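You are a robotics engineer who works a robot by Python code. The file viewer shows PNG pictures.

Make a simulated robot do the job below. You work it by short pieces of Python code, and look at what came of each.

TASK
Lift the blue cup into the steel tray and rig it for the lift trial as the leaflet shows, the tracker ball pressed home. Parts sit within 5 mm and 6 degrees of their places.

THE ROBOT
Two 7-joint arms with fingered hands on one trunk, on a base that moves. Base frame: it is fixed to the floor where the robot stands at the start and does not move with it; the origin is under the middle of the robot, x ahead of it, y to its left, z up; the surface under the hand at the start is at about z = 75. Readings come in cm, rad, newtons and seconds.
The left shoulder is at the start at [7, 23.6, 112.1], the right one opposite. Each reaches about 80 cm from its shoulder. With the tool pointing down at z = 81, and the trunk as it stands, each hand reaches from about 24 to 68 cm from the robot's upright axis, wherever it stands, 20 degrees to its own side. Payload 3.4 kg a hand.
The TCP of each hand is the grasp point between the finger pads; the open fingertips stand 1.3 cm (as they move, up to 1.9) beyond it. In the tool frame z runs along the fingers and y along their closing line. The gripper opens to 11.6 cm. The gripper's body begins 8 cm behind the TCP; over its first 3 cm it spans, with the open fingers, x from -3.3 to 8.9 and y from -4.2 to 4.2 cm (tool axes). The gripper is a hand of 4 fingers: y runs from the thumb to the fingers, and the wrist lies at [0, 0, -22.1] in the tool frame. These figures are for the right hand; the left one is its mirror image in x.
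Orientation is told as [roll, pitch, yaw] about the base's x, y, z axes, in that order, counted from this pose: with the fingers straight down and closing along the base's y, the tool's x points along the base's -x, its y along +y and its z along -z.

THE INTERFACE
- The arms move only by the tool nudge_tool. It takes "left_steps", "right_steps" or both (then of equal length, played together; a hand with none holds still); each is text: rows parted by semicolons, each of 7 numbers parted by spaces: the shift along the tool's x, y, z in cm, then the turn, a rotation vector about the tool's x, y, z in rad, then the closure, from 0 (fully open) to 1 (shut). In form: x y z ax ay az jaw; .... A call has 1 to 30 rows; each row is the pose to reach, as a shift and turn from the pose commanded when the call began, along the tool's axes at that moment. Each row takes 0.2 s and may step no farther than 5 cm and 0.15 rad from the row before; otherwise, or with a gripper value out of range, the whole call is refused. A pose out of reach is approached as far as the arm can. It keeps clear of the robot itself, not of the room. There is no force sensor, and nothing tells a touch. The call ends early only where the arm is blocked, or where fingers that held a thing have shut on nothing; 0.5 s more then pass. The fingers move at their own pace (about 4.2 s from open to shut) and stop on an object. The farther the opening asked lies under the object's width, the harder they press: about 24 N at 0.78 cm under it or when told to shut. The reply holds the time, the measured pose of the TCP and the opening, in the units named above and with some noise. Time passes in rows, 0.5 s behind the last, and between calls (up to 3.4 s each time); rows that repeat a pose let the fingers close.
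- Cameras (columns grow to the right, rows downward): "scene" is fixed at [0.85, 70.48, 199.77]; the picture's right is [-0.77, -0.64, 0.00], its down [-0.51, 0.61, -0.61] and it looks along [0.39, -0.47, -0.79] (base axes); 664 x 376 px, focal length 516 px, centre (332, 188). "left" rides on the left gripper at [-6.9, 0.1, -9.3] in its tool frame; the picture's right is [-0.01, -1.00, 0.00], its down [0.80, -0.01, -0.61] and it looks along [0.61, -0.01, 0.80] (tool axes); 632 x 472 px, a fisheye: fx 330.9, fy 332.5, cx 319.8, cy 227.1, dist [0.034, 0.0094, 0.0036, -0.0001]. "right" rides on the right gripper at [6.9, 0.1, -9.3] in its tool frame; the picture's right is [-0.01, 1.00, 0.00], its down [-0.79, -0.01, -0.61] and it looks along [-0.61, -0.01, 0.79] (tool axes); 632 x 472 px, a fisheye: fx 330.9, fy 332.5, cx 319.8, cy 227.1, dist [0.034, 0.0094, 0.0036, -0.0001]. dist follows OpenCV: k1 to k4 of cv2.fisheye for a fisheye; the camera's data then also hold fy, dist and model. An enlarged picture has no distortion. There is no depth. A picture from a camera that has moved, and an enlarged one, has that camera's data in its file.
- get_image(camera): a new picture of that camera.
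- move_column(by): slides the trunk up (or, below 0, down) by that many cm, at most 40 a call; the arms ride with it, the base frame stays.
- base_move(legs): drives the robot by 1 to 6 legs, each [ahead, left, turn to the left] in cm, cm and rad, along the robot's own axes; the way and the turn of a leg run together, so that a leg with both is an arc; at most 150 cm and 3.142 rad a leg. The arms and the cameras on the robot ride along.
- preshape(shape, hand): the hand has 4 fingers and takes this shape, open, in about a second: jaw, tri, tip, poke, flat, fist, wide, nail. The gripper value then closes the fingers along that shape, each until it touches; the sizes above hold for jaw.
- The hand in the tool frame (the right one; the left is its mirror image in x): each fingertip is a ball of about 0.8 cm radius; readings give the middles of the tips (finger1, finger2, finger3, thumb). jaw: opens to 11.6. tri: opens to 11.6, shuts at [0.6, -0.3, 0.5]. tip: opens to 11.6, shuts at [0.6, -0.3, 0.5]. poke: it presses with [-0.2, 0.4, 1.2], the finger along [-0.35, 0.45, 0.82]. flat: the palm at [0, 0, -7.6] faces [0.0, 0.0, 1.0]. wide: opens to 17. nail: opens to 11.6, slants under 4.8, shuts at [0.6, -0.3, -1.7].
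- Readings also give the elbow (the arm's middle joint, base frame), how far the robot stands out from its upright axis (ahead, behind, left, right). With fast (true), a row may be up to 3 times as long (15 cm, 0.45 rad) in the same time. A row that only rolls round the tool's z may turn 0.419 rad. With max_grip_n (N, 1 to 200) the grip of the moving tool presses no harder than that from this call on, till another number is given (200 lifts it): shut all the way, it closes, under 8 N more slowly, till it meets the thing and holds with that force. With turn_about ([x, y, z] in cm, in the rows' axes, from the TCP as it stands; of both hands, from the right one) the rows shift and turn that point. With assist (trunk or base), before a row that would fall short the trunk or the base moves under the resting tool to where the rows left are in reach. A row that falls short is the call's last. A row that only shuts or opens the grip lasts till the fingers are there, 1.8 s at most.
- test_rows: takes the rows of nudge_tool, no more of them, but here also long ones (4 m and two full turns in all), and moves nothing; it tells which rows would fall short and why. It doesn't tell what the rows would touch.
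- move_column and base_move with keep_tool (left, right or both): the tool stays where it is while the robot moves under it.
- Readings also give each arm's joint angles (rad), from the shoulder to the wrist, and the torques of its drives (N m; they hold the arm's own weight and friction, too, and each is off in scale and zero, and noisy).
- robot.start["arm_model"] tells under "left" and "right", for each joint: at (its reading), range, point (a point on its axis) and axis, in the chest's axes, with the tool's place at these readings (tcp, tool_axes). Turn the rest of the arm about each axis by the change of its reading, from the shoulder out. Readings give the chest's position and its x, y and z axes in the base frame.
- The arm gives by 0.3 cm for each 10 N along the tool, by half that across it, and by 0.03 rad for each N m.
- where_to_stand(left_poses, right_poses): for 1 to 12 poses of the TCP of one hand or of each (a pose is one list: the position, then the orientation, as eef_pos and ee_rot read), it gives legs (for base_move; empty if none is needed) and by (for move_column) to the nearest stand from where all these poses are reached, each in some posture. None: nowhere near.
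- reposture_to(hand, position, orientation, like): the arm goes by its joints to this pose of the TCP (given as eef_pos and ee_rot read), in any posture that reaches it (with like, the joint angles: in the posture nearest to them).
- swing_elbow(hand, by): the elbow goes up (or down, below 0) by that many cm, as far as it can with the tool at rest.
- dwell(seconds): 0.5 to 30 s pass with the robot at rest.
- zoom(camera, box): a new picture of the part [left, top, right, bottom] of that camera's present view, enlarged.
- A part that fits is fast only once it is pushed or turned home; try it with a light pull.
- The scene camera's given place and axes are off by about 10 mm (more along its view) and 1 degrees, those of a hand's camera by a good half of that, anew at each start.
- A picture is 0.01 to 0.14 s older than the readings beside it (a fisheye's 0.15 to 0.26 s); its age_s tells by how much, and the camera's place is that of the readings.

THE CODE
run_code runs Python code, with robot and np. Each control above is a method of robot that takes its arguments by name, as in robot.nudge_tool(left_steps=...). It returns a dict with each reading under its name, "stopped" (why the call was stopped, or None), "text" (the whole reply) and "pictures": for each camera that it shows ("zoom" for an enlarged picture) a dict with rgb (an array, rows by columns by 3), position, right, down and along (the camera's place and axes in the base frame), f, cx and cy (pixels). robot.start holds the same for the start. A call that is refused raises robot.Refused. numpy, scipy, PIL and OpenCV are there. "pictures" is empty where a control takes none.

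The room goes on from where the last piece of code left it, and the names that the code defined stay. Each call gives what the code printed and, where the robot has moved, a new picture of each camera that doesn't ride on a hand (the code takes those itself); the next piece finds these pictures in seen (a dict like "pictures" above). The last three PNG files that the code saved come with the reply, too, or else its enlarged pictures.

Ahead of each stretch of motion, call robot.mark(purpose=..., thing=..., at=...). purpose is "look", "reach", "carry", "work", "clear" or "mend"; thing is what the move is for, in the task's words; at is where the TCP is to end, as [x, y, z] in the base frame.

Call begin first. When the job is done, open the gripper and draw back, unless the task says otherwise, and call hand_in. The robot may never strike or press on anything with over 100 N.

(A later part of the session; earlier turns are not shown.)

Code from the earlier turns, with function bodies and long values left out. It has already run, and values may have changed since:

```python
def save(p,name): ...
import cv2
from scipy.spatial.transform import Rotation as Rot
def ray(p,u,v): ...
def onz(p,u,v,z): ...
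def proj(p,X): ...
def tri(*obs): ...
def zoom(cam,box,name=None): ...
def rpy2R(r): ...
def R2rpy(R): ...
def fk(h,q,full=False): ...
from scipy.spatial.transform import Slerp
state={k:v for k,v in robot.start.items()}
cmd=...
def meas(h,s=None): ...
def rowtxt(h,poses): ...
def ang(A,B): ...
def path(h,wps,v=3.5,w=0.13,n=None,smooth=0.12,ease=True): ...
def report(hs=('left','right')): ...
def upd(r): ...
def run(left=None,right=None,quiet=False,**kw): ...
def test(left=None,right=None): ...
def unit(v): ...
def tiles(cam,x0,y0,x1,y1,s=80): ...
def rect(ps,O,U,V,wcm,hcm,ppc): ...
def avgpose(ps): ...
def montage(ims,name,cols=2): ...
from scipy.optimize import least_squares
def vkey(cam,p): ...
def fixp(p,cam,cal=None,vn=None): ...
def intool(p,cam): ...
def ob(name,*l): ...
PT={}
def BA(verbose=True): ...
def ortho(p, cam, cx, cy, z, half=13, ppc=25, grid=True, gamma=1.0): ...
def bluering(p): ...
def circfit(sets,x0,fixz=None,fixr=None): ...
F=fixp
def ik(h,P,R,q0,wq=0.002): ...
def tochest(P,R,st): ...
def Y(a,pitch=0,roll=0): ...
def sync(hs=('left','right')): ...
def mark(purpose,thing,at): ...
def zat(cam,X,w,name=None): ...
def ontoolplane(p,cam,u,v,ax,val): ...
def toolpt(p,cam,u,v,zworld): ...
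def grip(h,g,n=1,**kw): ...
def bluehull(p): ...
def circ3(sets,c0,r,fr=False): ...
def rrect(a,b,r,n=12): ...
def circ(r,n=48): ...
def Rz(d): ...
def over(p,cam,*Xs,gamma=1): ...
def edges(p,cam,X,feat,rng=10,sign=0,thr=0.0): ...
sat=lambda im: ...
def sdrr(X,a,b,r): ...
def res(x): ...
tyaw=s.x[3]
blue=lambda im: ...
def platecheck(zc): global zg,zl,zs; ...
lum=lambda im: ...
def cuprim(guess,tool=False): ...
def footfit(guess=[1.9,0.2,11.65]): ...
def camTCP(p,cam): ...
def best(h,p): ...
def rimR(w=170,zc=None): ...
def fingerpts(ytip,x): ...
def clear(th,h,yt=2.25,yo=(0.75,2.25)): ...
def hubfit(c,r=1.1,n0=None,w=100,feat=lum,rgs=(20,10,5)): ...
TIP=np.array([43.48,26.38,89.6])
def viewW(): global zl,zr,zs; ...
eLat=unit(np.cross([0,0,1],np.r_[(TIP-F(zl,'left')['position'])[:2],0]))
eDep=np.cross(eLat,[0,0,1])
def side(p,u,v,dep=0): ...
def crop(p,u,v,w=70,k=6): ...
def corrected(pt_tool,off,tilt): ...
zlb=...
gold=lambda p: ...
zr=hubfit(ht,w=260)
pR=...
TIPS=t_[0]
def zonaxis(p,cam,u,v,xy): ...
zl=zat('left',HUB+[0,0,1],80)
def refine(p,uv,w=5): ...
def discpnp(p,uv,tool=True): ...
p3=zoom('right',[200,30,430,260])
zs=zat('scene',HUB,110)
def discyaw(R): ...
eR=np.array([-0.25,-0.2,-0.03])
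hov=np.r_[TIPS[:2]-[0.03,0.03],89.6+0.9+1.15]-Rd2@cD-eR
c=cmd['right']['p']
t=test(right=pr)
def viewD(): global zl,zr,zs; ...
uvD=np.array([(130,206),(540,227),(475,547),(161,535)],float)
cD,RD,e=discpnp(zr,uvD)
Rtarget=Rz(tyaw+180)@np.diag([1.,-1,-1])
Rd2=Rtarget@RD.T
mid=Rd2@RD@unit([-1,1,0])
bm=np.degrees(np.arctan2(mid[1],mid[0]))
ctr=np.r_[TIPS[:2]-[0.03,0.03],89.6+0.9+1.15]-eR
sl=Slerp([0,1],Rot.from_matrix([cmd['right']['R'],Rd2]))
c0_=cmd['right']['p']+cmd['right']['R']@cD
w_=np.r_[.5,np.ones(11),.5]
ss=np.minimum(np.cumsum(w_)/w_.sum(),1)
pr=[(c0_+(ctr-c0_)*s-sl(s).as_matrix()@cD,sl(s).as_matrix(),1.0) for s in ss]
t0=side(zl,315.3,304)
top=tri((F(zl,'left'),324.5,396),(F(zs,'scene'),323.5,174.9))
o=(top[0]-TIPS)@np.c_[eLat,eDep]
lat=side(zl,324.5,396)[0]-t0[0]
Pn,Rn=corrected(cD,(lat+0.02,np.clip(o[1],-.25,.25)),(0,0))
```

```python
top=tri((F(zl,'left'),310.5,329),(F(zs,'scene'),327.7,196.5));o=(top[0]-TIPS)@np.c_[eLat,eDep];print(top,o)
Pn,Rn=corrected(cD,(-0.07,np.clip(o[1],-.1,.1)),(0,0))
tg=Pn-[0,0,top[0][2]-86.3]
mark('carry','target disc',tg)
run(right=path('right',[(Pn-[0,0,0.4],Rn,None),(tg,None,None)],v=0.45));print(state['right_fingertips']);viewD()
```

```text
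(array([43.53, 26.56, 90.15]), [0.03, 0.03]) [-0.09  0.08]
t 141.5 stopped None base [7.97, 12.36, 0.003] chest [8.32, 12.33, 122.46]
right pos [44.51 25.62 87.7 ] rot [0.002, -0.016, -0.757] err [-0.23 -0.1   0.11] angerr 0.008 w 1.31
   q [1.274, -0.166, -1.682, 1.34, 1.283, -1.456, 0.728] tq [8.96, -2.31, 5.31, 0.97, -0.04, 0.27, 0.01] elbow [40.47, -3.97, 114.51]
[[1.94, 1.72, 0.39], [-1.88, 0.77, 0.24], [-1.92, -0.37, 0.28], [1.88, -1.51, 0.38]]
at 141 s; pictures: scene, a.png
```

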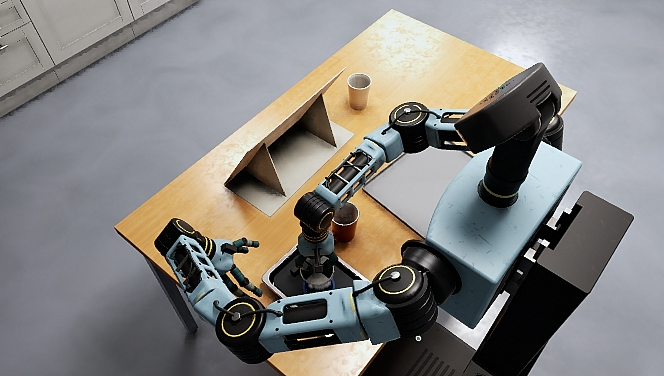

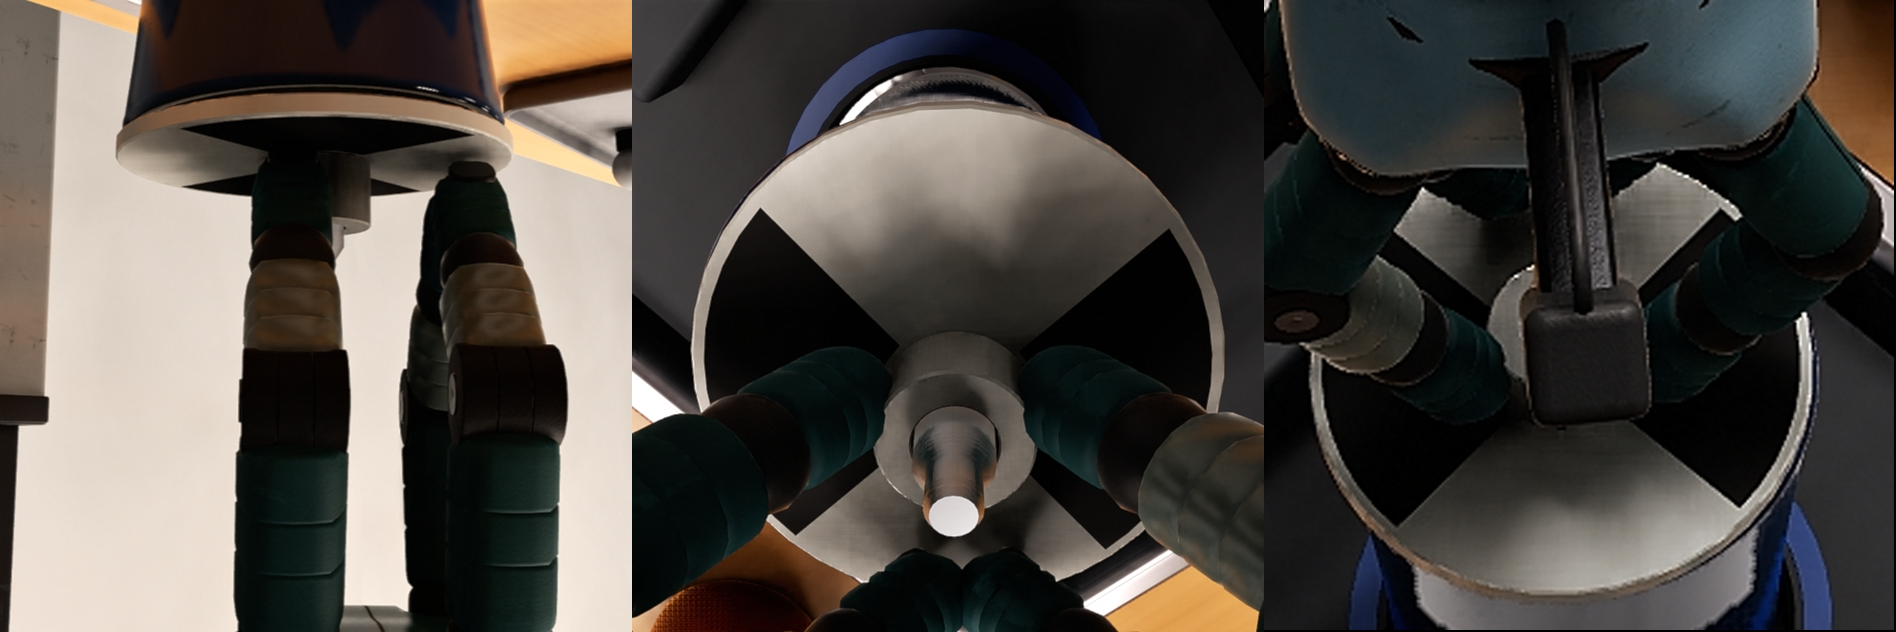

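```python
S=F(zs,'scene');cs=[onz(S,207+(u-1264)/2.5-.3,94+v/2.5-.3,86.45) for u,v in((1397,527),(1742,509),(1721,210))]
d=cs[0]-cs[2];print(cs,np.degrees(np.arctan2(d[1],d[0])),(cs[0]+cs[2])/2)
c=cmd['right']['p'];tg=c+0.08*eDep-[0,0,0.17]
mark('carry','target disc',tg)
run(right=path('right',[(tg,None,None)],v=0.1))
zl0=zat('left',TIP+[0,0,-2],150)
mark('clear','target disc',tg+[0,0,6])
grip('right',0.66,1)
zl=zat('left',TIP+[0,0,-2],150);zr=zoom('right',[200,30,430,260])
montage([zl0['rgb'][::-1,::-1],zl['rgb'][::-1,::-1],zr],'a.png',3)
BA(False);print(PT['ball'])
B=PT['ball'];pb=F(zlb,'left')
print('ball r',np.linalg.norm(zonaxis(zlb,'left',270,311,B[:2])-zonaxis(zlb,'left',356,311,B[:2]))/2,'socket r',np.linalg.norm(zonaxis(zlb,'left',276,255,B[:2])-zonaxis(zlb,'left',342,255,B[:2]))/2,'centre',zonaxis(zlb,'left',313,311,B[:2]),'bottom',zonaxis(zlb,'left',308,238,B[:2]))
```

```text
[array([43.76, 30.66, 86.45]), array([39.63, 26.76, 86.45]), array([43.53, 22.71, 86.45])] 88.38675455669511 [43.65 26.69 86.45]
t 142.2 stopped None base [7.96, 12.36, 0.003] chest [8.27, 12.34, 122.46]
right pos [44.47 25.58 87.7 ] rot [0.006, -0.013, -0.759] err [-0.22 -0.08  0.28] angerr 0.003 w 1.38
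   q [1.271, -0.161, -1.682, 1.344, 1.279, -1.45, 0.73] tq [8.22, -1.59, 3.47, 0.6, -0.09, -0.01, 0.03] elbow [40.26, -4.2, 114.4]
t 144.8 stopped None base [7.97, 12.36, 0.003] chest [8.34, 12.22, 122.41]
right pos [44.47 25.61 87.71] rot [0.002, -0.012, -0.76] err [-0.22 -0.05  0.29] angerr 0.006 w 3.79
   q [1.272, -0.162, -1.681, 1.34, 1.283, -1.454, 0.726] tq [7.54, -0.96, 2.82, 0.78, 0.07, -0.21, -0.05] elbow [40.2, -4.22, 114.28]
[ 30.74 -15.63  77.56]
ball r 1.1801495624832594 socket r 0.9116317707780159 centre [ 30.77 -15.65  77.56] bottom [ 30.78 -15.65  75.41]
at 145 s; pictures: scene, a.png
```

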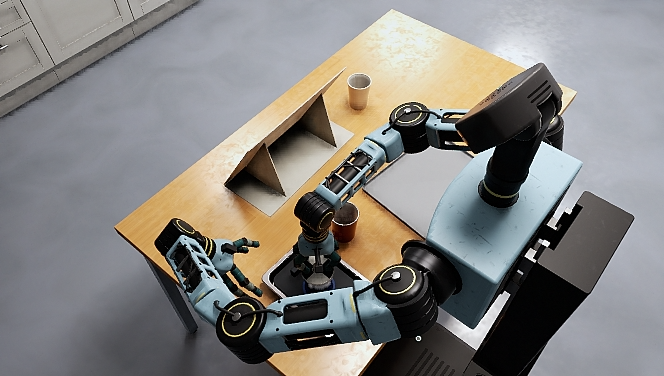

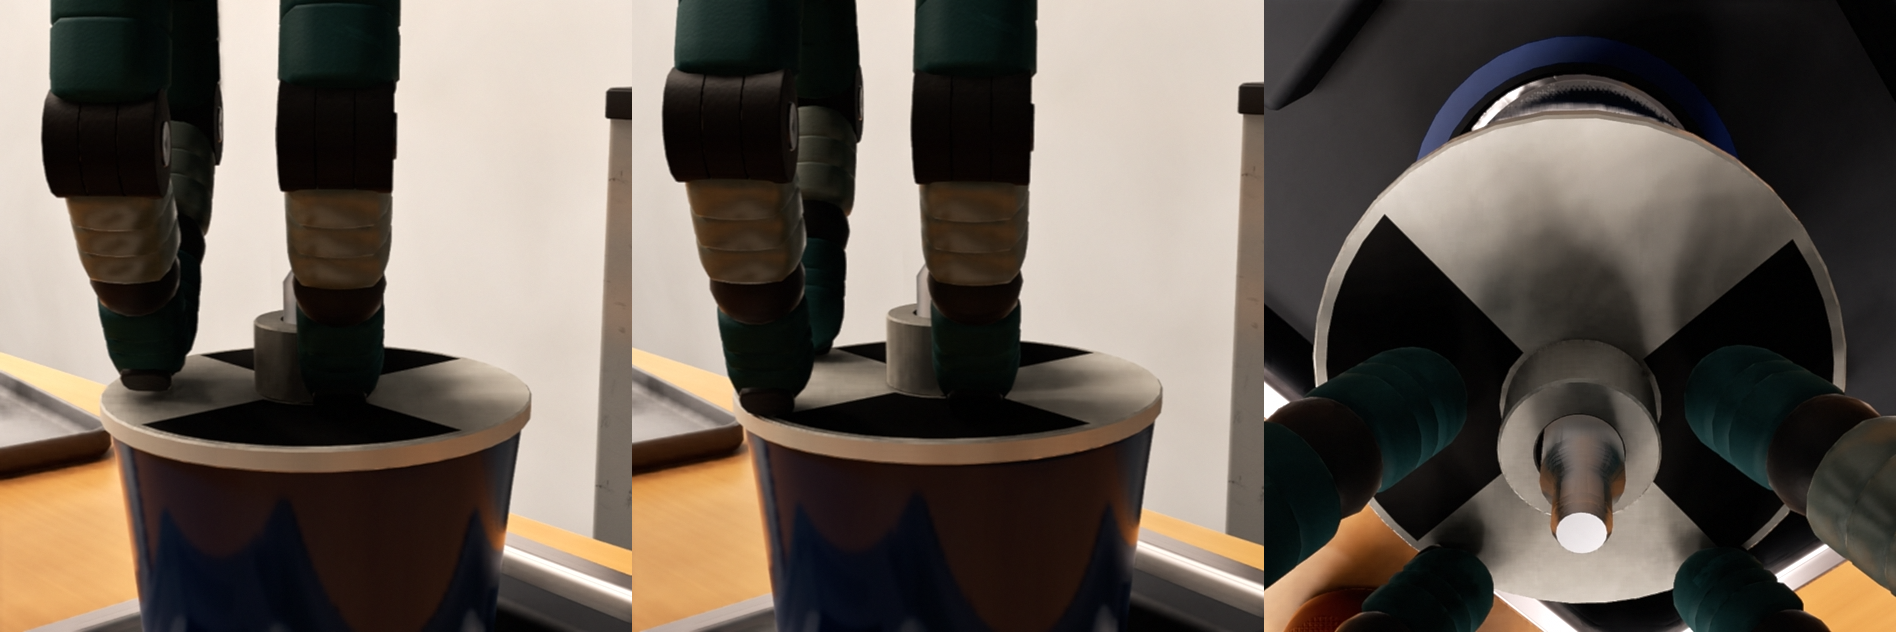

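```python
c=cmd['right']['p'];B=np.array([30.76,-15.64,77.57]);Rb=Y(-40);pinC=np.array([1.88,0.1,0.45]);eB=np.array([-0.12,-0.15,-0.03])
tg=B+[0,0,2.7]-Rb@pinC-eB
pr=path('right',[(c+[0,0,7.5],None,None,1.8),([42,3,93],Rb,None),(tg+[3,1.5,3],Rb,0.66),(tg,None,None,1.6)],v=4,smooth=.13)
print(len(pr));t=test(right=pr)
def ballfit(c,w=110,rgs=(25,10,5),r=1.2,arc=None):
    q0=F(intool(pR,'right'),'right');u,v=proj(q0,c)[0];p=zoom('right',[u-w/2,max(0,v-w/2-8),u+w/2,max(0,v-w/2-8)+w]);q=intool(p,'right');o=q0['position'];c=np.array(c,float)
    for rg in rgs:
        d=c-o;L=np.linalg.norm(d);d/=L;e1=unit(np.cross(d,[0,1,0]));e2=np.cross(d,e1);rr=r*np.sqrt(1-r*r/L/L)
        t=np.linspace(0,2*np.pi,72,endpoint=False);X=c-d*r*r/L+rr*(np.cos(t)[:,None]*e1+np.sin(t)[:,None]*e2)
        uv=edges(q,'right',X,lum,rg,0,2.0);D=np.array([ray(F(q,'right'),*a)[1] for a in uv])
        s=least_squares(lambda x:np.linalg.norm(np.cross(D,x-o),axis=1)-r,c,loss='cauchy',f_scale=0.01);c=s.x
    return c,np.median(np.abs(s.fun)),p,over(q,'right',X)
if 'every row' in t['text']:
    mark('reach','tracker ball',tg);run(right=pr);print(state['right_fingertips'])
    pR=robot.get_image(camera='right')['pictures']['right'];P,R=best('right',pR)
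    print(R.T@(B-P));cb,e,p,im=ballfit(R.T@(B-P));print(cb,e)
    zl=zat('left',TIP+[0,0,-1],150);zs=zat('scene',TIP+[0,0,1],110)
    montage([im,zl,crop(zs,333,250,105,3)],'a.png',3)
```

```text
20
every row is in reach
right fingertips at the last pose, as now bent (base frame): [[32.4, -13.6, 80.3], [35.3, -16.1, 80.3], [31.8, -20.3, 80.3], [29.0, -17.9, 80.3]]
t 149.9 stopped None base [7.96, 12.36, 0.003] chest [8.14, 12.14, 122.45]
right pos [ 32.08 -16.92  80.75] rot [-0.005, -0.002, -0.696] err [-0.18 -0.14  0.  ] angerr 0.006 w 3.86
   q [1.038, 1.504, -1.897, 2.402, 0.841, -1.068, 0.229] tq [3.05, 3.07, 2.89, 2.57, 0.03, -0.07, 0.07] elbow [18.49, -38.97, 119.13]
[[1.94, 2.8, 0.4], [-1.84, 2.67, 0.47], [-1.88, -2.67, 0.5], [1.99, -2.77, 0.49]]
[1.91 0.2  3.09]
[1.96 0.18 3.2 ] 0.002317888814215574
at 150 s; pictures: scene, a.png
```

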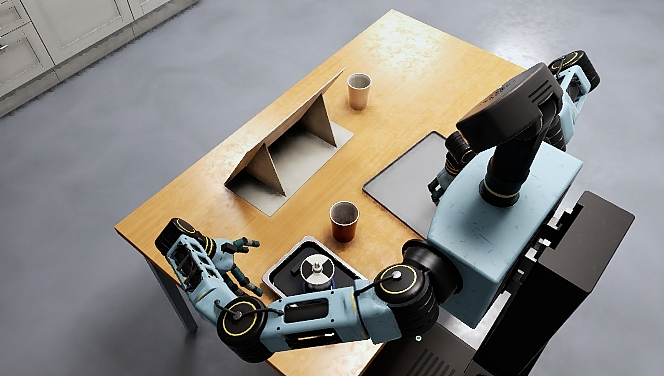

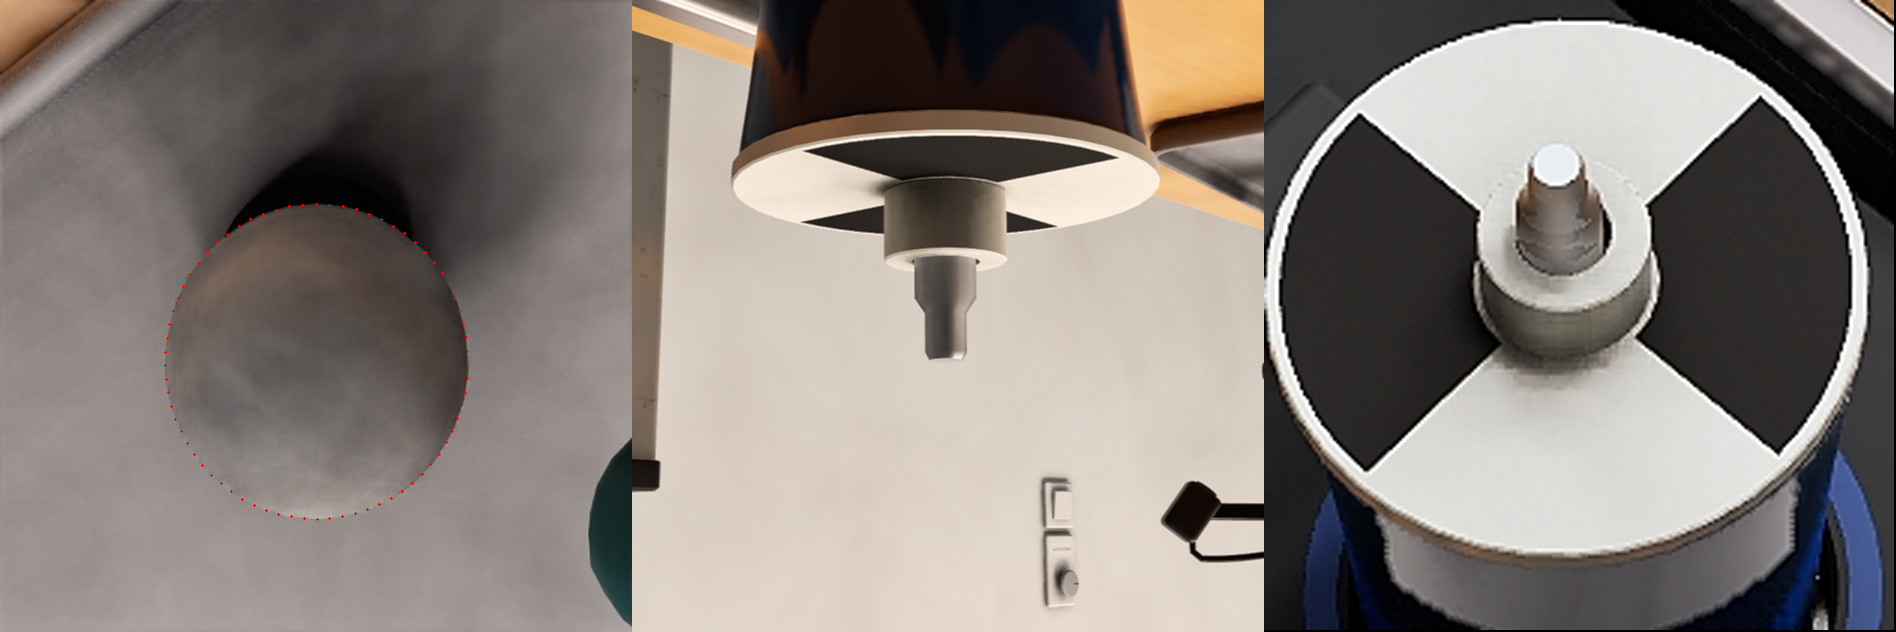

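```python
t_=tri((F(zl,'left'),314.5,358),(F(zs,'scene'),228+(1556-1264)/3-.33,145+165/3-.33));print(t_);TIPS=t_[0];zl_pin=zl;zs_pin=zs
R=cmd['right']['R'];c=cmd['right']['p'];d=R@(cb-pinC);tg=c+d
mark('reach','tracker ball',tg)
run(right=path('right',[(tg,None,0.69)],v=0.8))
cb,e,p,im=ballfit(pinC,w=150);print(cb,e)
zl=zat('left',B,80)
montage([im,zl['rgb'][::-1,::-1]],'a.png')
```

```text
(array([43.67, 26.56, 89.6 ]), [0.02, 0.02])
t 151.4 stopped None base [7.97, 12.36, 0.003] chest [8.14, 12.14, 122.45]
right pos [ 32.1  -16.74  77.96] rot [-0.005, -0.002, -0.696] err [-0.15 -0.08 -0.04] angerr 0.006 w 3.62
   q [0.99, 1.428, -1.918, 2.32, 0.784, -1.018, 0.272] tq [3.68, 3.24, 2.67, 2.63, -0.03, 0.03, 0.02] elbow [20.27, -38.26, 117.98]
[ 1.9  -0.05  0.48] 0.002345695548203852
at 151 s; pictures: scene, a.png
```

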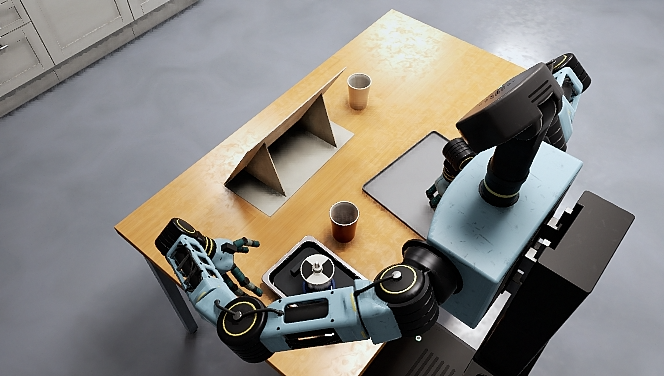

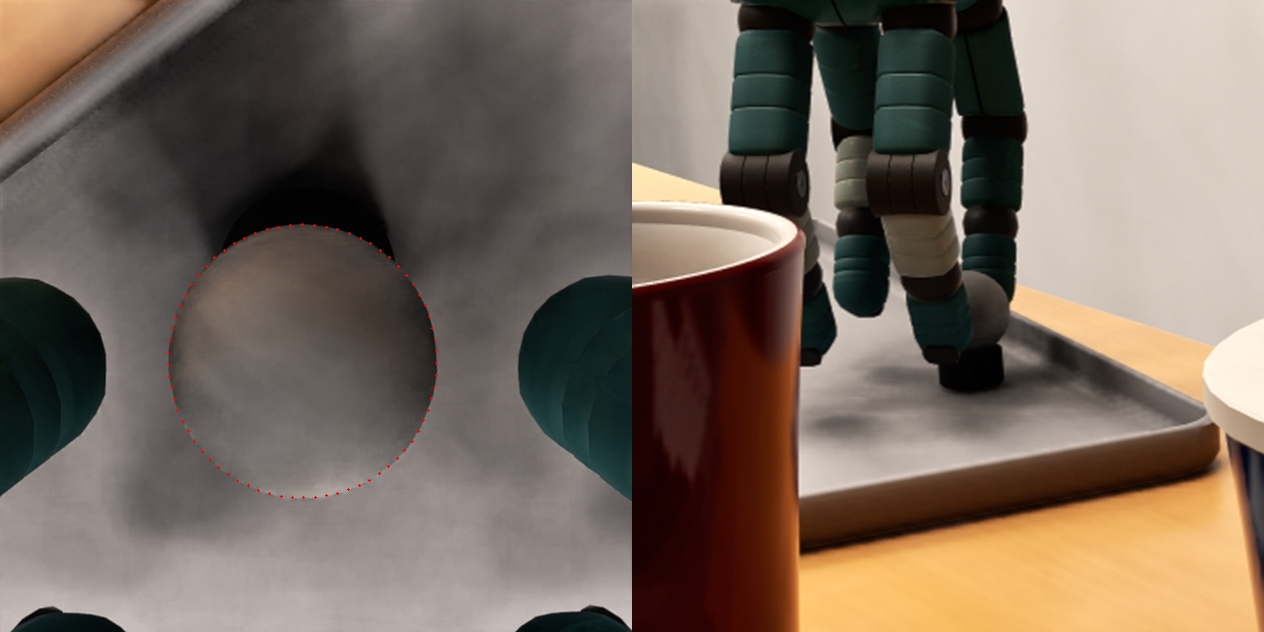

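```python
grip('right',1.0,3,max_grip_n=7.5);print(state['right_fingertips'])
cb1,e,p,im1=ballfit(cb,w=150,rgs=(14,8,5));print(cb1,e)
ims=[im1]
tp=np.array(state['right_fingertips'])
if tp[0,1]-tp[3,1]<3.8 and abs(cb1[0]-1.88)<0.3:
    c=cmd['right']['p'];hov=np.r_[TIPS[:2],89.6+2.15+1.0]-Rb@cb1-eR
    mark('carry','tracker ball',hov)
    run(right=path('right',[(c+[0,0,2],None,None)],v=0.7));print(state['right_fingertips'])
    cb2,e,p,im2=ballfit(cb,w=150,rgs=(14,8,5));print(cb2,e);ims.append(im2)
zl=zat('left',B,80)
montage([(255*(i/255)**.6).astype(np.uint8) for i in ims]+[zl['rgb'][::-1,::-1]],'a.png',3)
```

```text
t 153.8 stopped None base [7.97, 12.36, 0.003] chest [8.14, 12.14, 122.45]
right pos [ 32.14 -16.77  78.07] rot [-0.005, -0.002, -0.696] err [-0.11 -0.11  0.07] angerr 0.006 w 1.12
   q [0.99, 1.429, -1.918, 2.318, 0.785, -1.016, 0.271] tq [3.75, 3.34, 2.62, 2.75, 0.01, -0.03, -0.02] elbow [20.27, -38.26, 117.98]
[[1.89, 1.79, 0.54], [-1.86, 0.62, 0.34], [-1.87, -0.51, 0.37], [1.91, -1.56, 0.49]]
[1.86 0.12 0.38] 0.0022383426090014646
t 155.0 stopped None base [7.97, 12.36, 0.003] chest [8.13, 12.14, 122.45]
right pos [ 32.16 -16.81  80.11] rot [-0.003, -0.002, -0.696] err [-0.09 -0.15  0.11] angerr 0.004 w 1.11
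   q [1.012, 1.487, -1.89, 2.382, 0.826, -1.056, 0.239] tq [4.13, 4.01, 2.99, 2.99, 0.13, -0.08, -0.02] elbow [19.06, -38.6, 119.41]
[[1.89, 1.79, 0.54], [-1.86, 0.62, 0.34], [-1.87, -0.51, 0.37], [1.91, -1.56, 0.49]]
[1.86 0.12 0.39] 0.002524764203055474
at 155 s; pictures: scene, a.png
```

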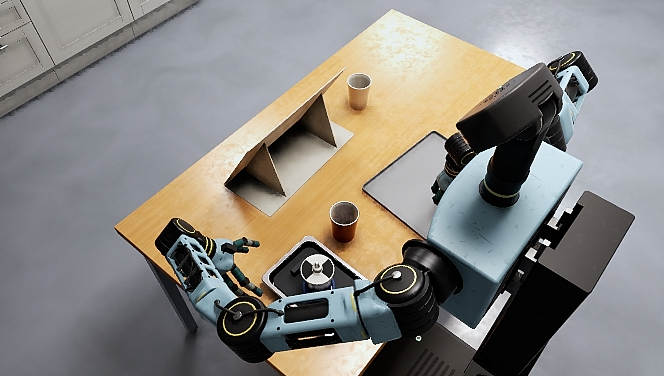

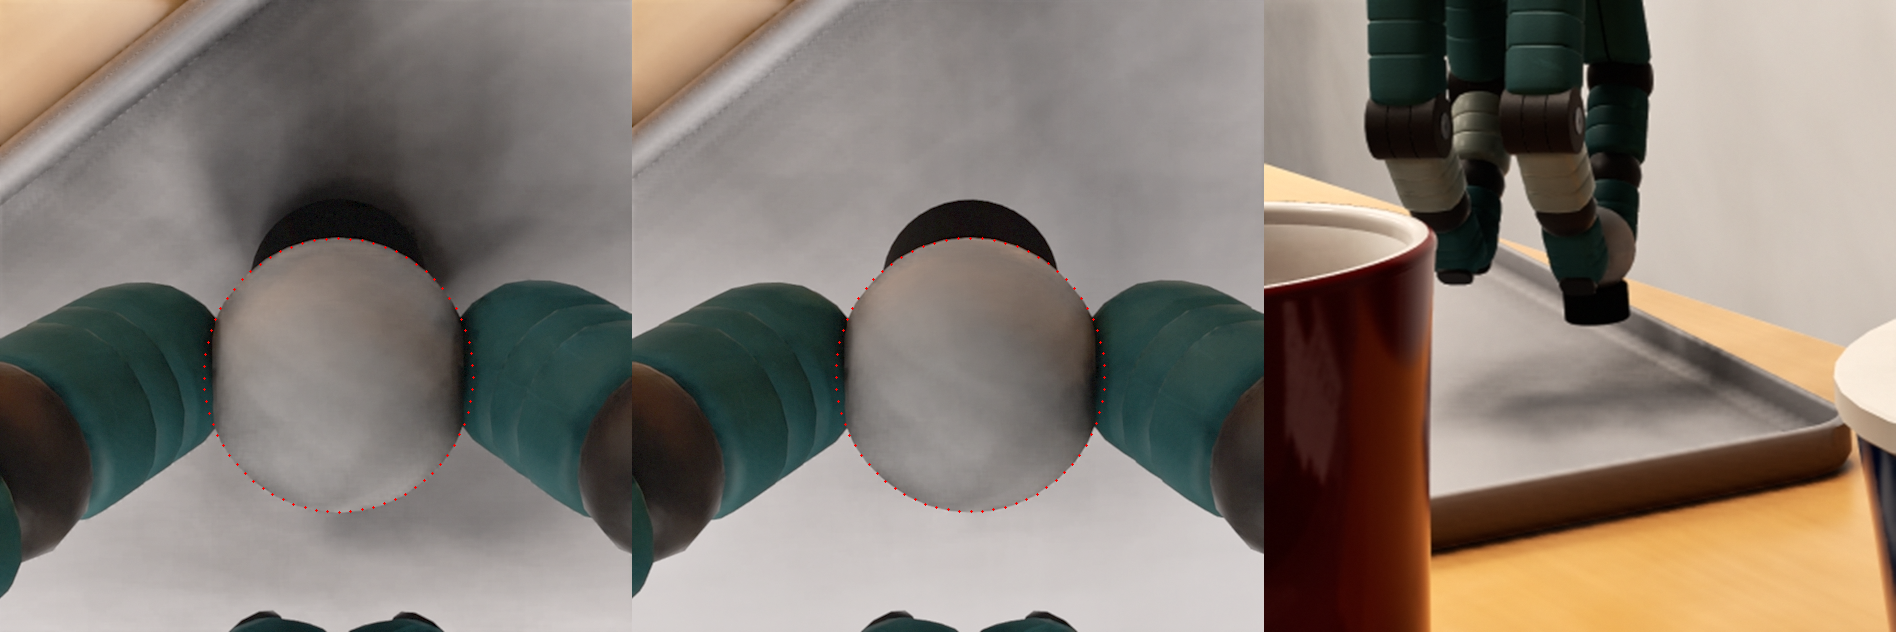

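```python
c=cmd['right']['p'];eR=np.array([-0.2,-0.15,-0.03]);hov=np.r_[TIPS[:2]-[0.04,0.06],89.6+2.15+2.0]-Rb@cb2-eR
pr=path('right',[(c+[4.5,2,6],None,None,2),([39.5,5,95],None,None),(hov+[0,-1,2],None,None),(hov,None,None,0.9)],v=3.2,smooth=.18)
print(len(pr));t=test(right=pr)
def viewB(c=None):
    global zl,zr,zs,cb
    zl=zat('left',TIP+[0,0,0.8],90);zs=zat('scene',TIP+[0,0,1],110)
    cb,e,zr,im=ballfit(cb2 if c is None else c,w=150,rgs=(14,8,5));print('ball in tool',cb,round(e,4))
    montage([(255*(zl['rgb']/255)**.7).astype(np.uint8),(255*(im/255)**.6).astype(np.uint8),crop(zs,333,200,90,3.5)],'a.png',3)
if 'every row' in t['text']:
    mark('carry','tracker ball',hov);run(right=pr);viewB()
```

```text
21
every row is in reach
right fingertips at the last pose, as now bent (base frame): [[44.6, 27.8, 93.6], [46.8, 24.5, 93.7], [46.1, 23.6, 93.7], [42.5, 25.2, 93.6]]
t 160.2 stopped None base [7.97, 12.36, 0.003] chest [8.37, 12.3, 122.34]
right pos [44.9  25.38 94.11] rot [-0.005, -0.002, -0.696] err [-0.28  0.02 -0.06] angerr 0.006 w 1.11
   q [1.386, -0.138, -1.581, 1.41, 1.386, -1.56, 0.679] tq [10.15, -0.61, 5.68, 1.31, 0.04, -0.03, 0.03] elbow [41.16, -5.0, 117.41]
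ball in tool [1.87 0.11 0.37] 0.0028
at 160 s; pictures: scene, a.png
```

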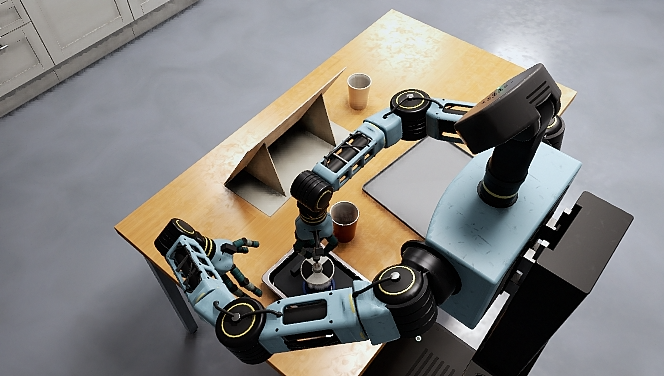

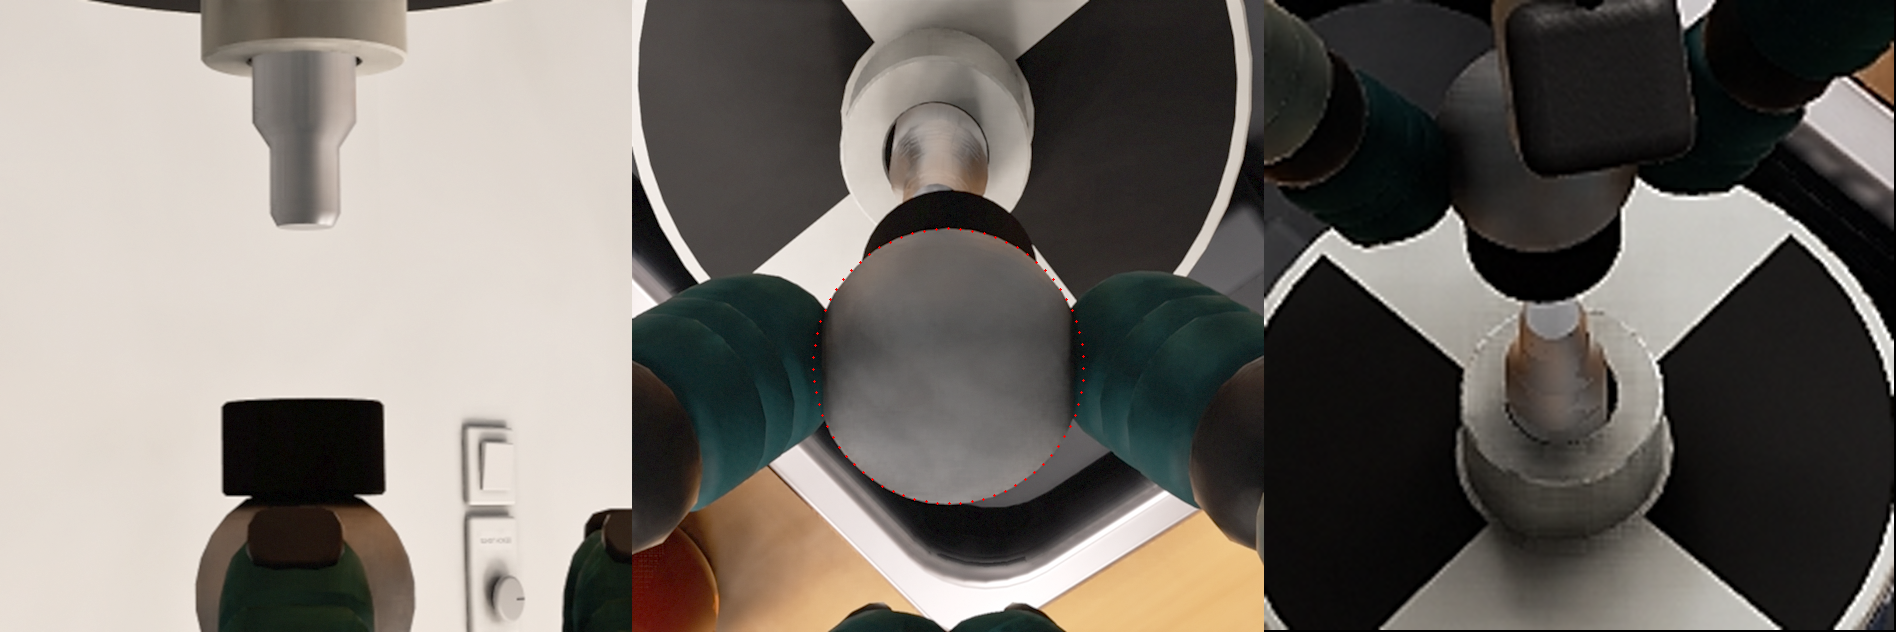

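```python
print('pin',side(zl,305.5,227),'rod',side(zl,304,100),'socket',side(zl,303,402),side(zl,303.5,493),'ball',side(zl,305,605))
P,R=best('right',zr)
rod=P+R@toolpt(zr,'right',308,178,88.45);sock=P+R@toolpt(zr,'right',317,278,91.6);ball=P+R@cb
print('right cam: socket-rod',(sock-rod)@np.c_[eLat,eDep],'ball-rod',(ball-rod)@np.c_[eLat,eDep])
def sc(u,v): return 243+(u-1264)/3.5-.36,110+v/3.5-.36
a=tri((F(zl,'left'),305.5,227),(F(zs,'scene'),*sc(1553,316)));b=tri((F(zl,'left'),303,402),(F(zs,'scene'),*sc(1544,235)))
print(a,b,(b[0]-a[0])@np.c_[eLat,eDep])
dep=0.5*((sock-rod)@eDep+(b[0]-a[0])@eDep);lat=side(zl,303,402)[0]-side(zl,305.5,227)[0];gap=side(zl,303,402)[1]-side(zl,305.5,227)[1];print(lat,dep,gap)
Pn,Rn=corrected(cb,(lat,np.clip(dep,-.2,.2)),(0,0));tg=Pn-[0,0,gap-0.3]
mark('carry','tracker ball',tg)
run(right=path('right',[(Pn-[0,0,0.5],Rn,None),(tg,None,None)],v=0.4));viewB()
```

```text
pin [-0.1  89.54] rod [-0.11 88.08] socket [-0.15 91.5 ] [-0.15 92.48] ball [-0.14 93.67]
right cam: socket-rod [-0.06 -0.15] ball-rod [-0.12 -0.17]
(array([43.63, 26.58, 89.57]), [0.06, 0.06]) (array([43.64, 26.65, 91.53]), [0.07, 0.07]) [-0.04 -0.06]
-0.044747309392917906 -0.1047728832016529 1.9511878250199572
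t 161.7 stopped None base [7.97, 12.36, 0.003] chest [8.37, 12.29, 122.34]
right pos [44.93 25.08 92.32] rot [-0.005, -0.002, -0.696] err [-0.22 -0.18 -0.2 ] angerr 0.006 w 1.11
   q [1.356, -0.129, -1.607, 1.412, 1.361, -1.532, 0.677] tq [9.92, -1.94, 5.53, 0.65, -0.02, 0.1, 0.0] elbow [40.96, -4.9, 116.79]
ball in tool [1.86 0.11 0.37] 0.0024
at 162 s; pictures: scene, a.png
```

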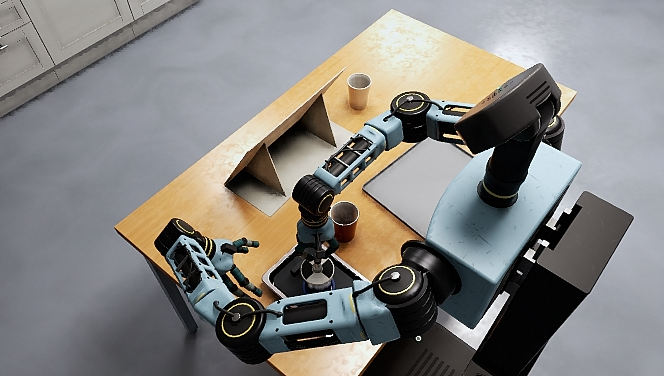

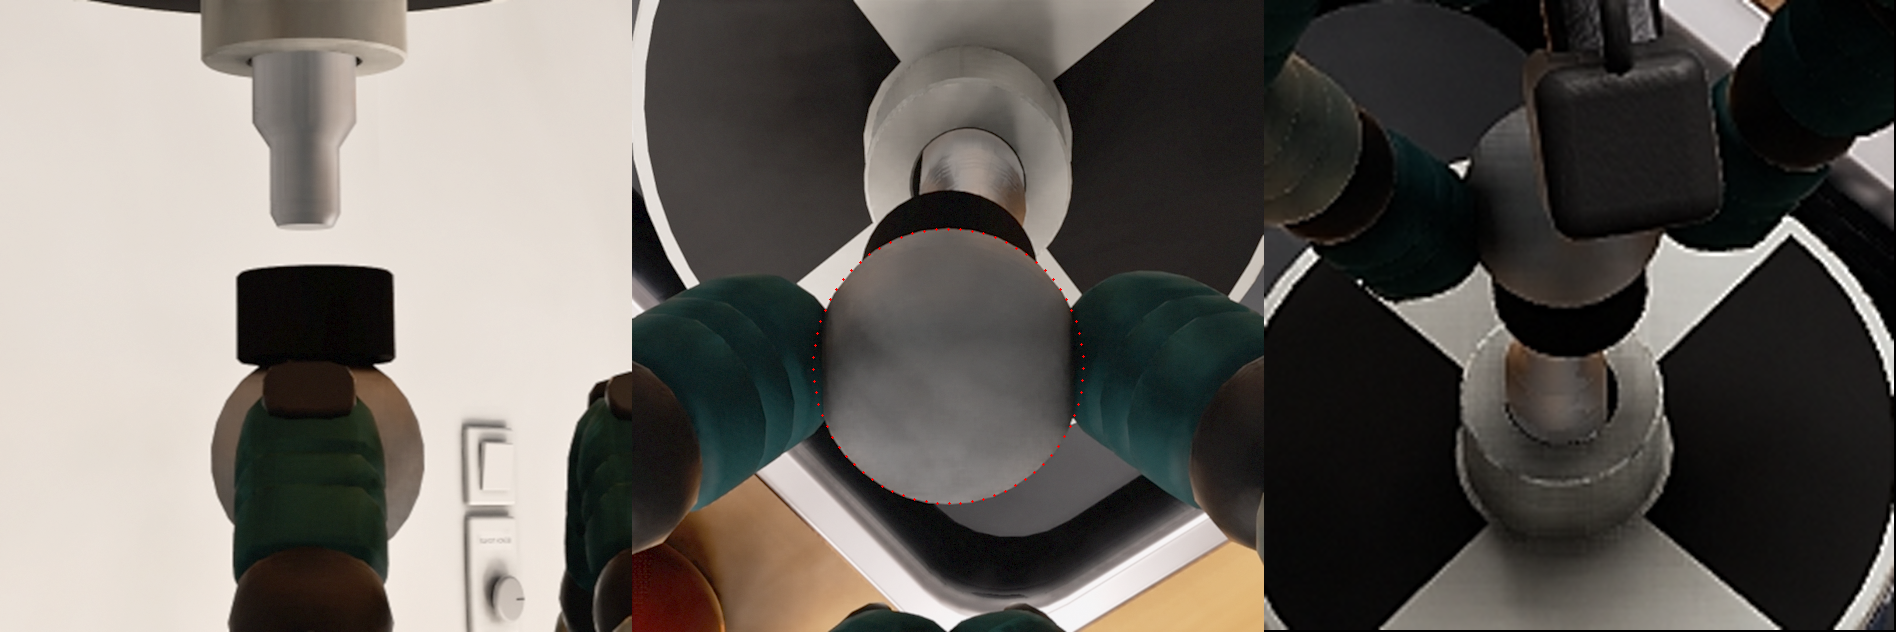

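```python
def offs():
    # lateral: socket against pin in the left picture
    g=zl['rgb'].mean(2);dark=cv2.morphologyEx((zl['rgb'].max(2)<14).astype(np.uint8),cv2.MORPH_OPEN,np.ones((3,3),np.uint8))
    rows=[v for v in range(60,600) if 140<dark[v,200:430].sum()<175];v0=rows[0];vs=range(v0+8,v0+40)
    us=np.mean([200+np.nonzero(g[v,200:430]<100)[0][[0,-1]].mean() for v in vs])
    ur=np.mean([230+np.nonzero(g[v,230:390]<g[v,180]*0.85)[0][[0,-1]].mean() for v in range(92,108)])
    s=side(zl,us,v0+4);r=side(zl,ur,100)
    # depth: the disc's hub top against the ball in the right picture
    P,R=best('right',zr);q=intool(zr,'right');c=R.T@(np.array([43.55,26.47,87.75])-P)
    for rg in (16,8,4):
        X=(circ(1.2,72)+c)[np.r_[52:72,0:21]];uv=edges(q,'right',X,lum,rg,0,0.7);rs=np.array([ray(F(q,'right'),*a)[1] for a in uv]);o=F(q,'right')['position']
        Xp=o+rs*((c[2]-o[2])/rs[:,2])[:,None];c[:2]=least_squares(lambda x:np.linalg.norm(Xp[:,:2]-x,axis=1)-1.2,c[:2],loss='cauchy',f_scale=.01).x
    d=(R@(cb-c))@eDep
    return s[0]-r[0],d,s[1]
P,R=best('right',zr);rod=P+R@toolpt(zr,'right',342,200,88.3);print('manual',(P+R@cb-rod)@eDep)
o=offs();print(o);dep0=o[1]-(P+R@cb-rod)@eDep;print('hub-rod',dep0)
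Pn,Rn=corrected(cb,(0.08,0.16),(0,0));tg=Pn-[0,0,0.15]
mark('carry','tracker ball',tg)
run(right=path('right',[(tg,None,None)],v=0.12));viewB();print(offs())
```

```text
manual 0.2392909622814407
(np.float64(0.11145893916682978), np.float64(0.16216259179859124), np.float64(90.10565996637604))
hub-rod -0.07712837048284946
t 162.5 stopped None base [7.97, 12.36, 0.003] chest [8.37, 12.29, 122.34]
right pos [44.99 25.41 92.19] rot [-0.005, -0.002, -0.696] err [-0.2  -0.02 -0.18] angerr 0.006 w 1.11
   q [1.354, -0.14, -1.609, 1.396, 1.36, -1.531, 0.672] tq [9.68, -2.05, 5.55, 0.8, -0.02, 0.07, -0.03] elbow [40.9, -4.86, 116.62]
ball in tool [1.86 0.11 0.37] 0.0022
(np.float64(-0.03691032459140357), np.float64(-0.03600039803692744), np.float64(89.76783774794318))
at 163 s; pictures: scene, a.png
```

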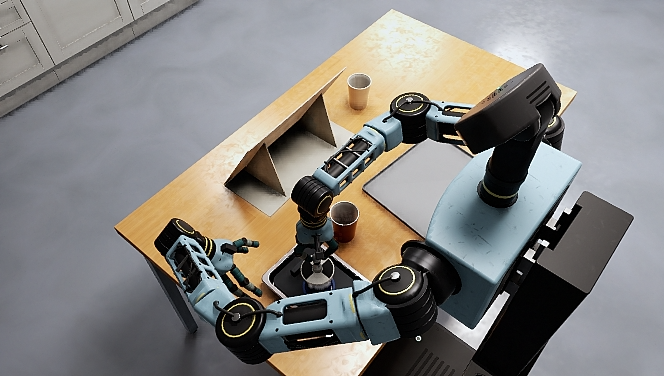

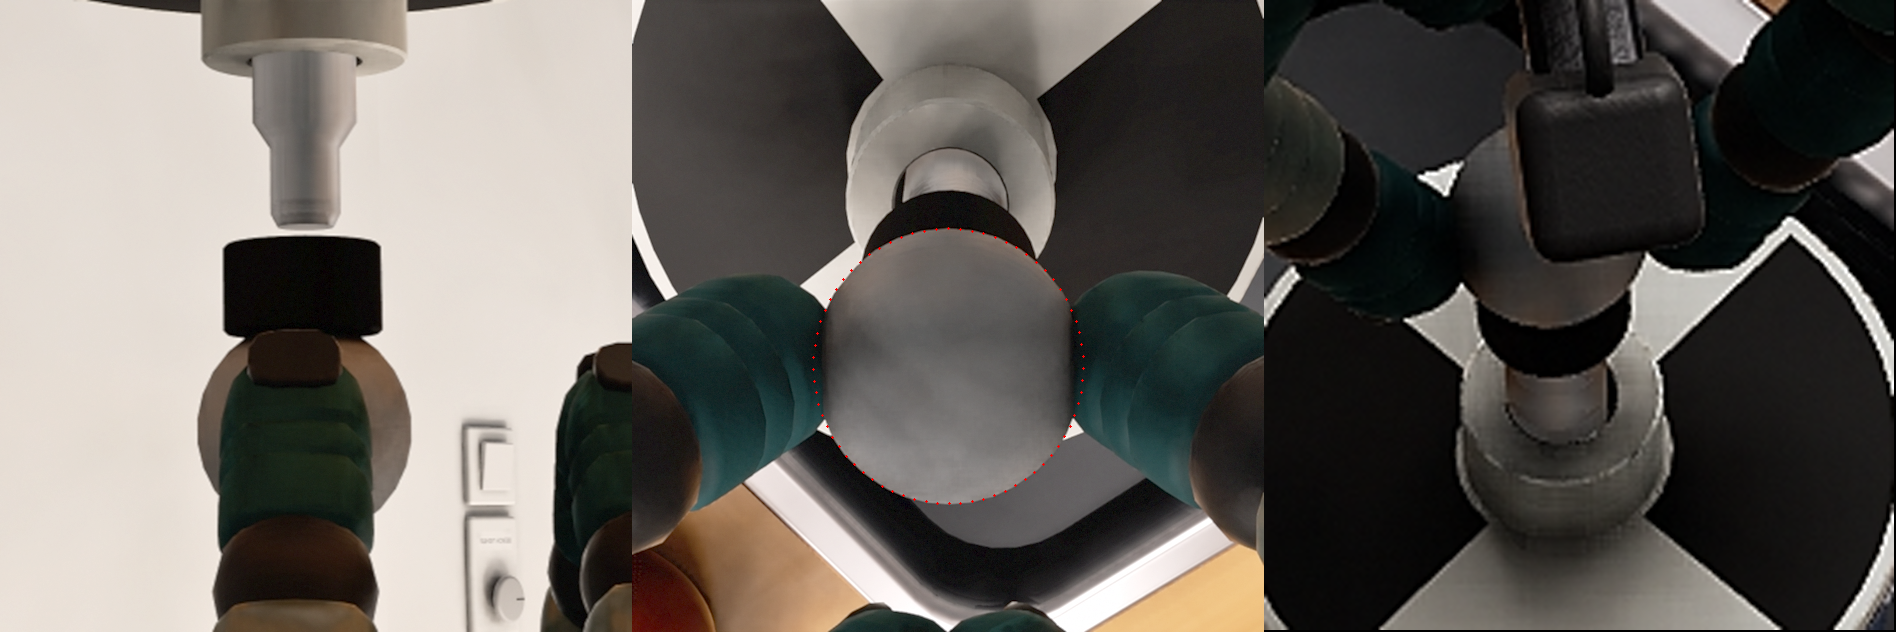

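```python
c=cmd['right']['p'];tg=c-[0,0,0.6]-0.03*eDep
mark('work','tracker ball',tg)
run(right=path('right',[(tg,None,None)],v=0.17));viewB();print(offs(),state['right_fingertips'])
```

```text
t 163.8 stopped None base [7.97, 12.36, 0.003] chest [8.37, 12.3, 122.34]
right pos [45.07 25.4  91.82] rot [-0.007, -0.001, -0.699] err [-0.14 -0.05  0.05] angerr 0.007 w 1.11
   q [1.344, -0.138, -1.616, 1.393, 1.351, -1.522, 0.668] tq [9.81, -1.14, 5.38, 1.26, -0.05, 0.07, 0.01] elbow [40.86, -4.93, 116.29]
ball in tool [1.87 0.11 0.37] 0.0027
(np.float64(0.030694971768610857), np.float64(-0.08879820089307318), np.float64(89.22647552040533)) [[1.89, 1.79, 0.54], [-1.86, 0.62, 0.34], [-1.87, -0.51, 0.37], [1.91, -1.56, 0.49]]
at 164 s; pictures: scene, a.png
```

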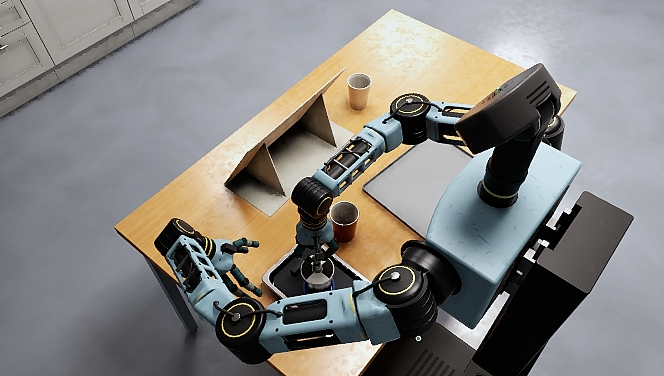

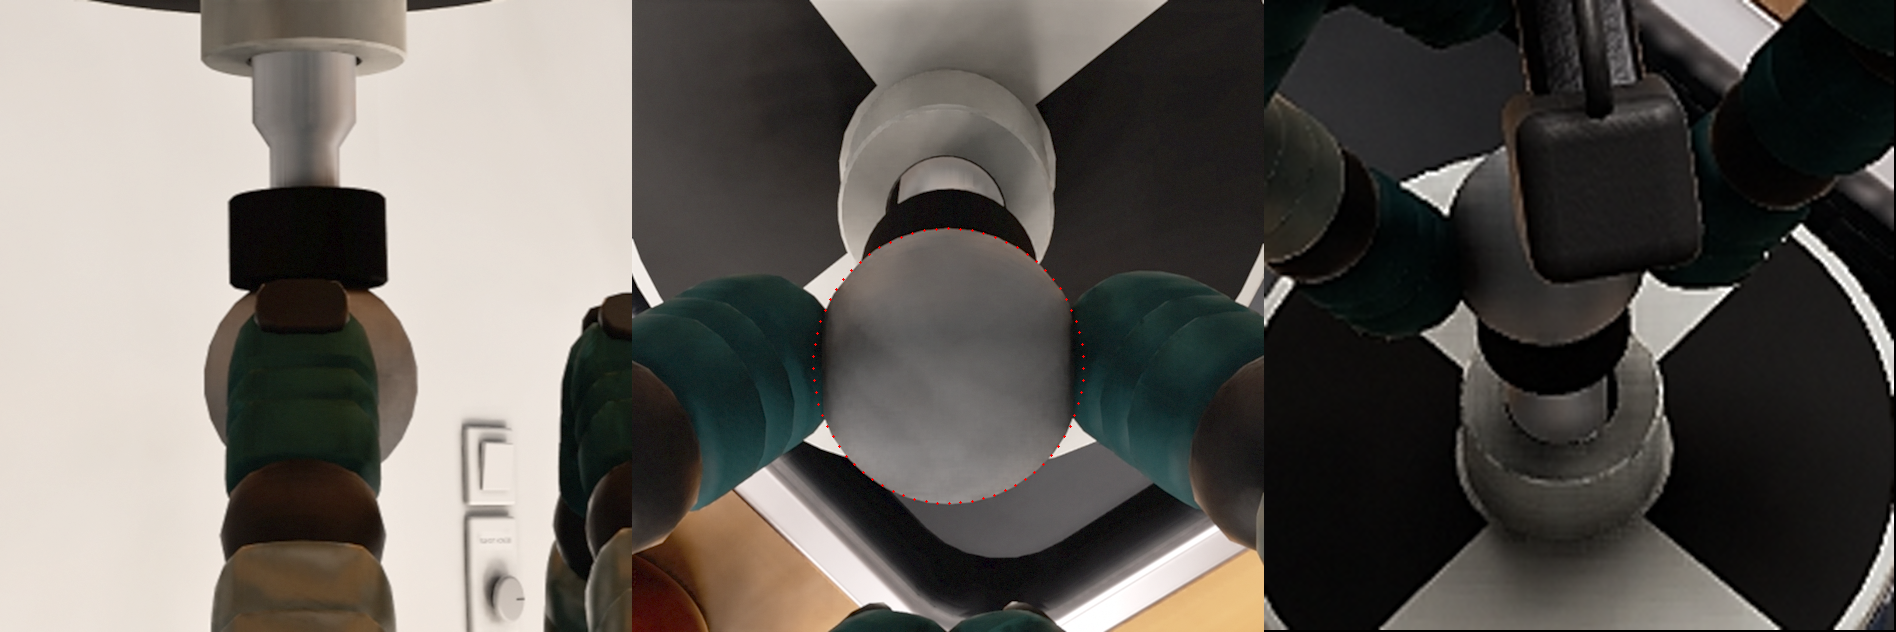

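```python
c=cmd['right']['p'];tg=c-[0,0,0.9]
mark('work','tracker ball',tg)
run(right=path('right',[(tg,None,None)],v=0.16),max_grip_n=24);viewB();print(offs(),state['right_fingertips'])
```

```text
t 165.7 stopped None base [7.96, 12.36, 0.003] chest [8.21, 12.25, 122.31]
right pos [44.9  25.4  91.17] rot [0.0, 0.004, -0.7] err [-0.31 -0.05  0.3 ] angerr 0.004 w 1.24
   q [1.346, -0.138, -1.637, 1.382, 1.36, -1.494, 0.663] tq [8.34, -1.06, 2.83, -0.1, -0.15, -0.05, 0.03] elbow [40.83, -5.04, 116.62]
ball in tool [1.87 0.14 0.24] 0.0034
(np.float64(0.005885721255920698), np.float64(-0.07514986148653519), np.float64(88.67137007591927)) [[1.97, 1.76, 0.42], [-1.94, 0.51, 0.35], [-1.88, -0.43, 0.41], [1.94, -1.57, 0.36]]
at 166 s; pictures: scene, a.png
```

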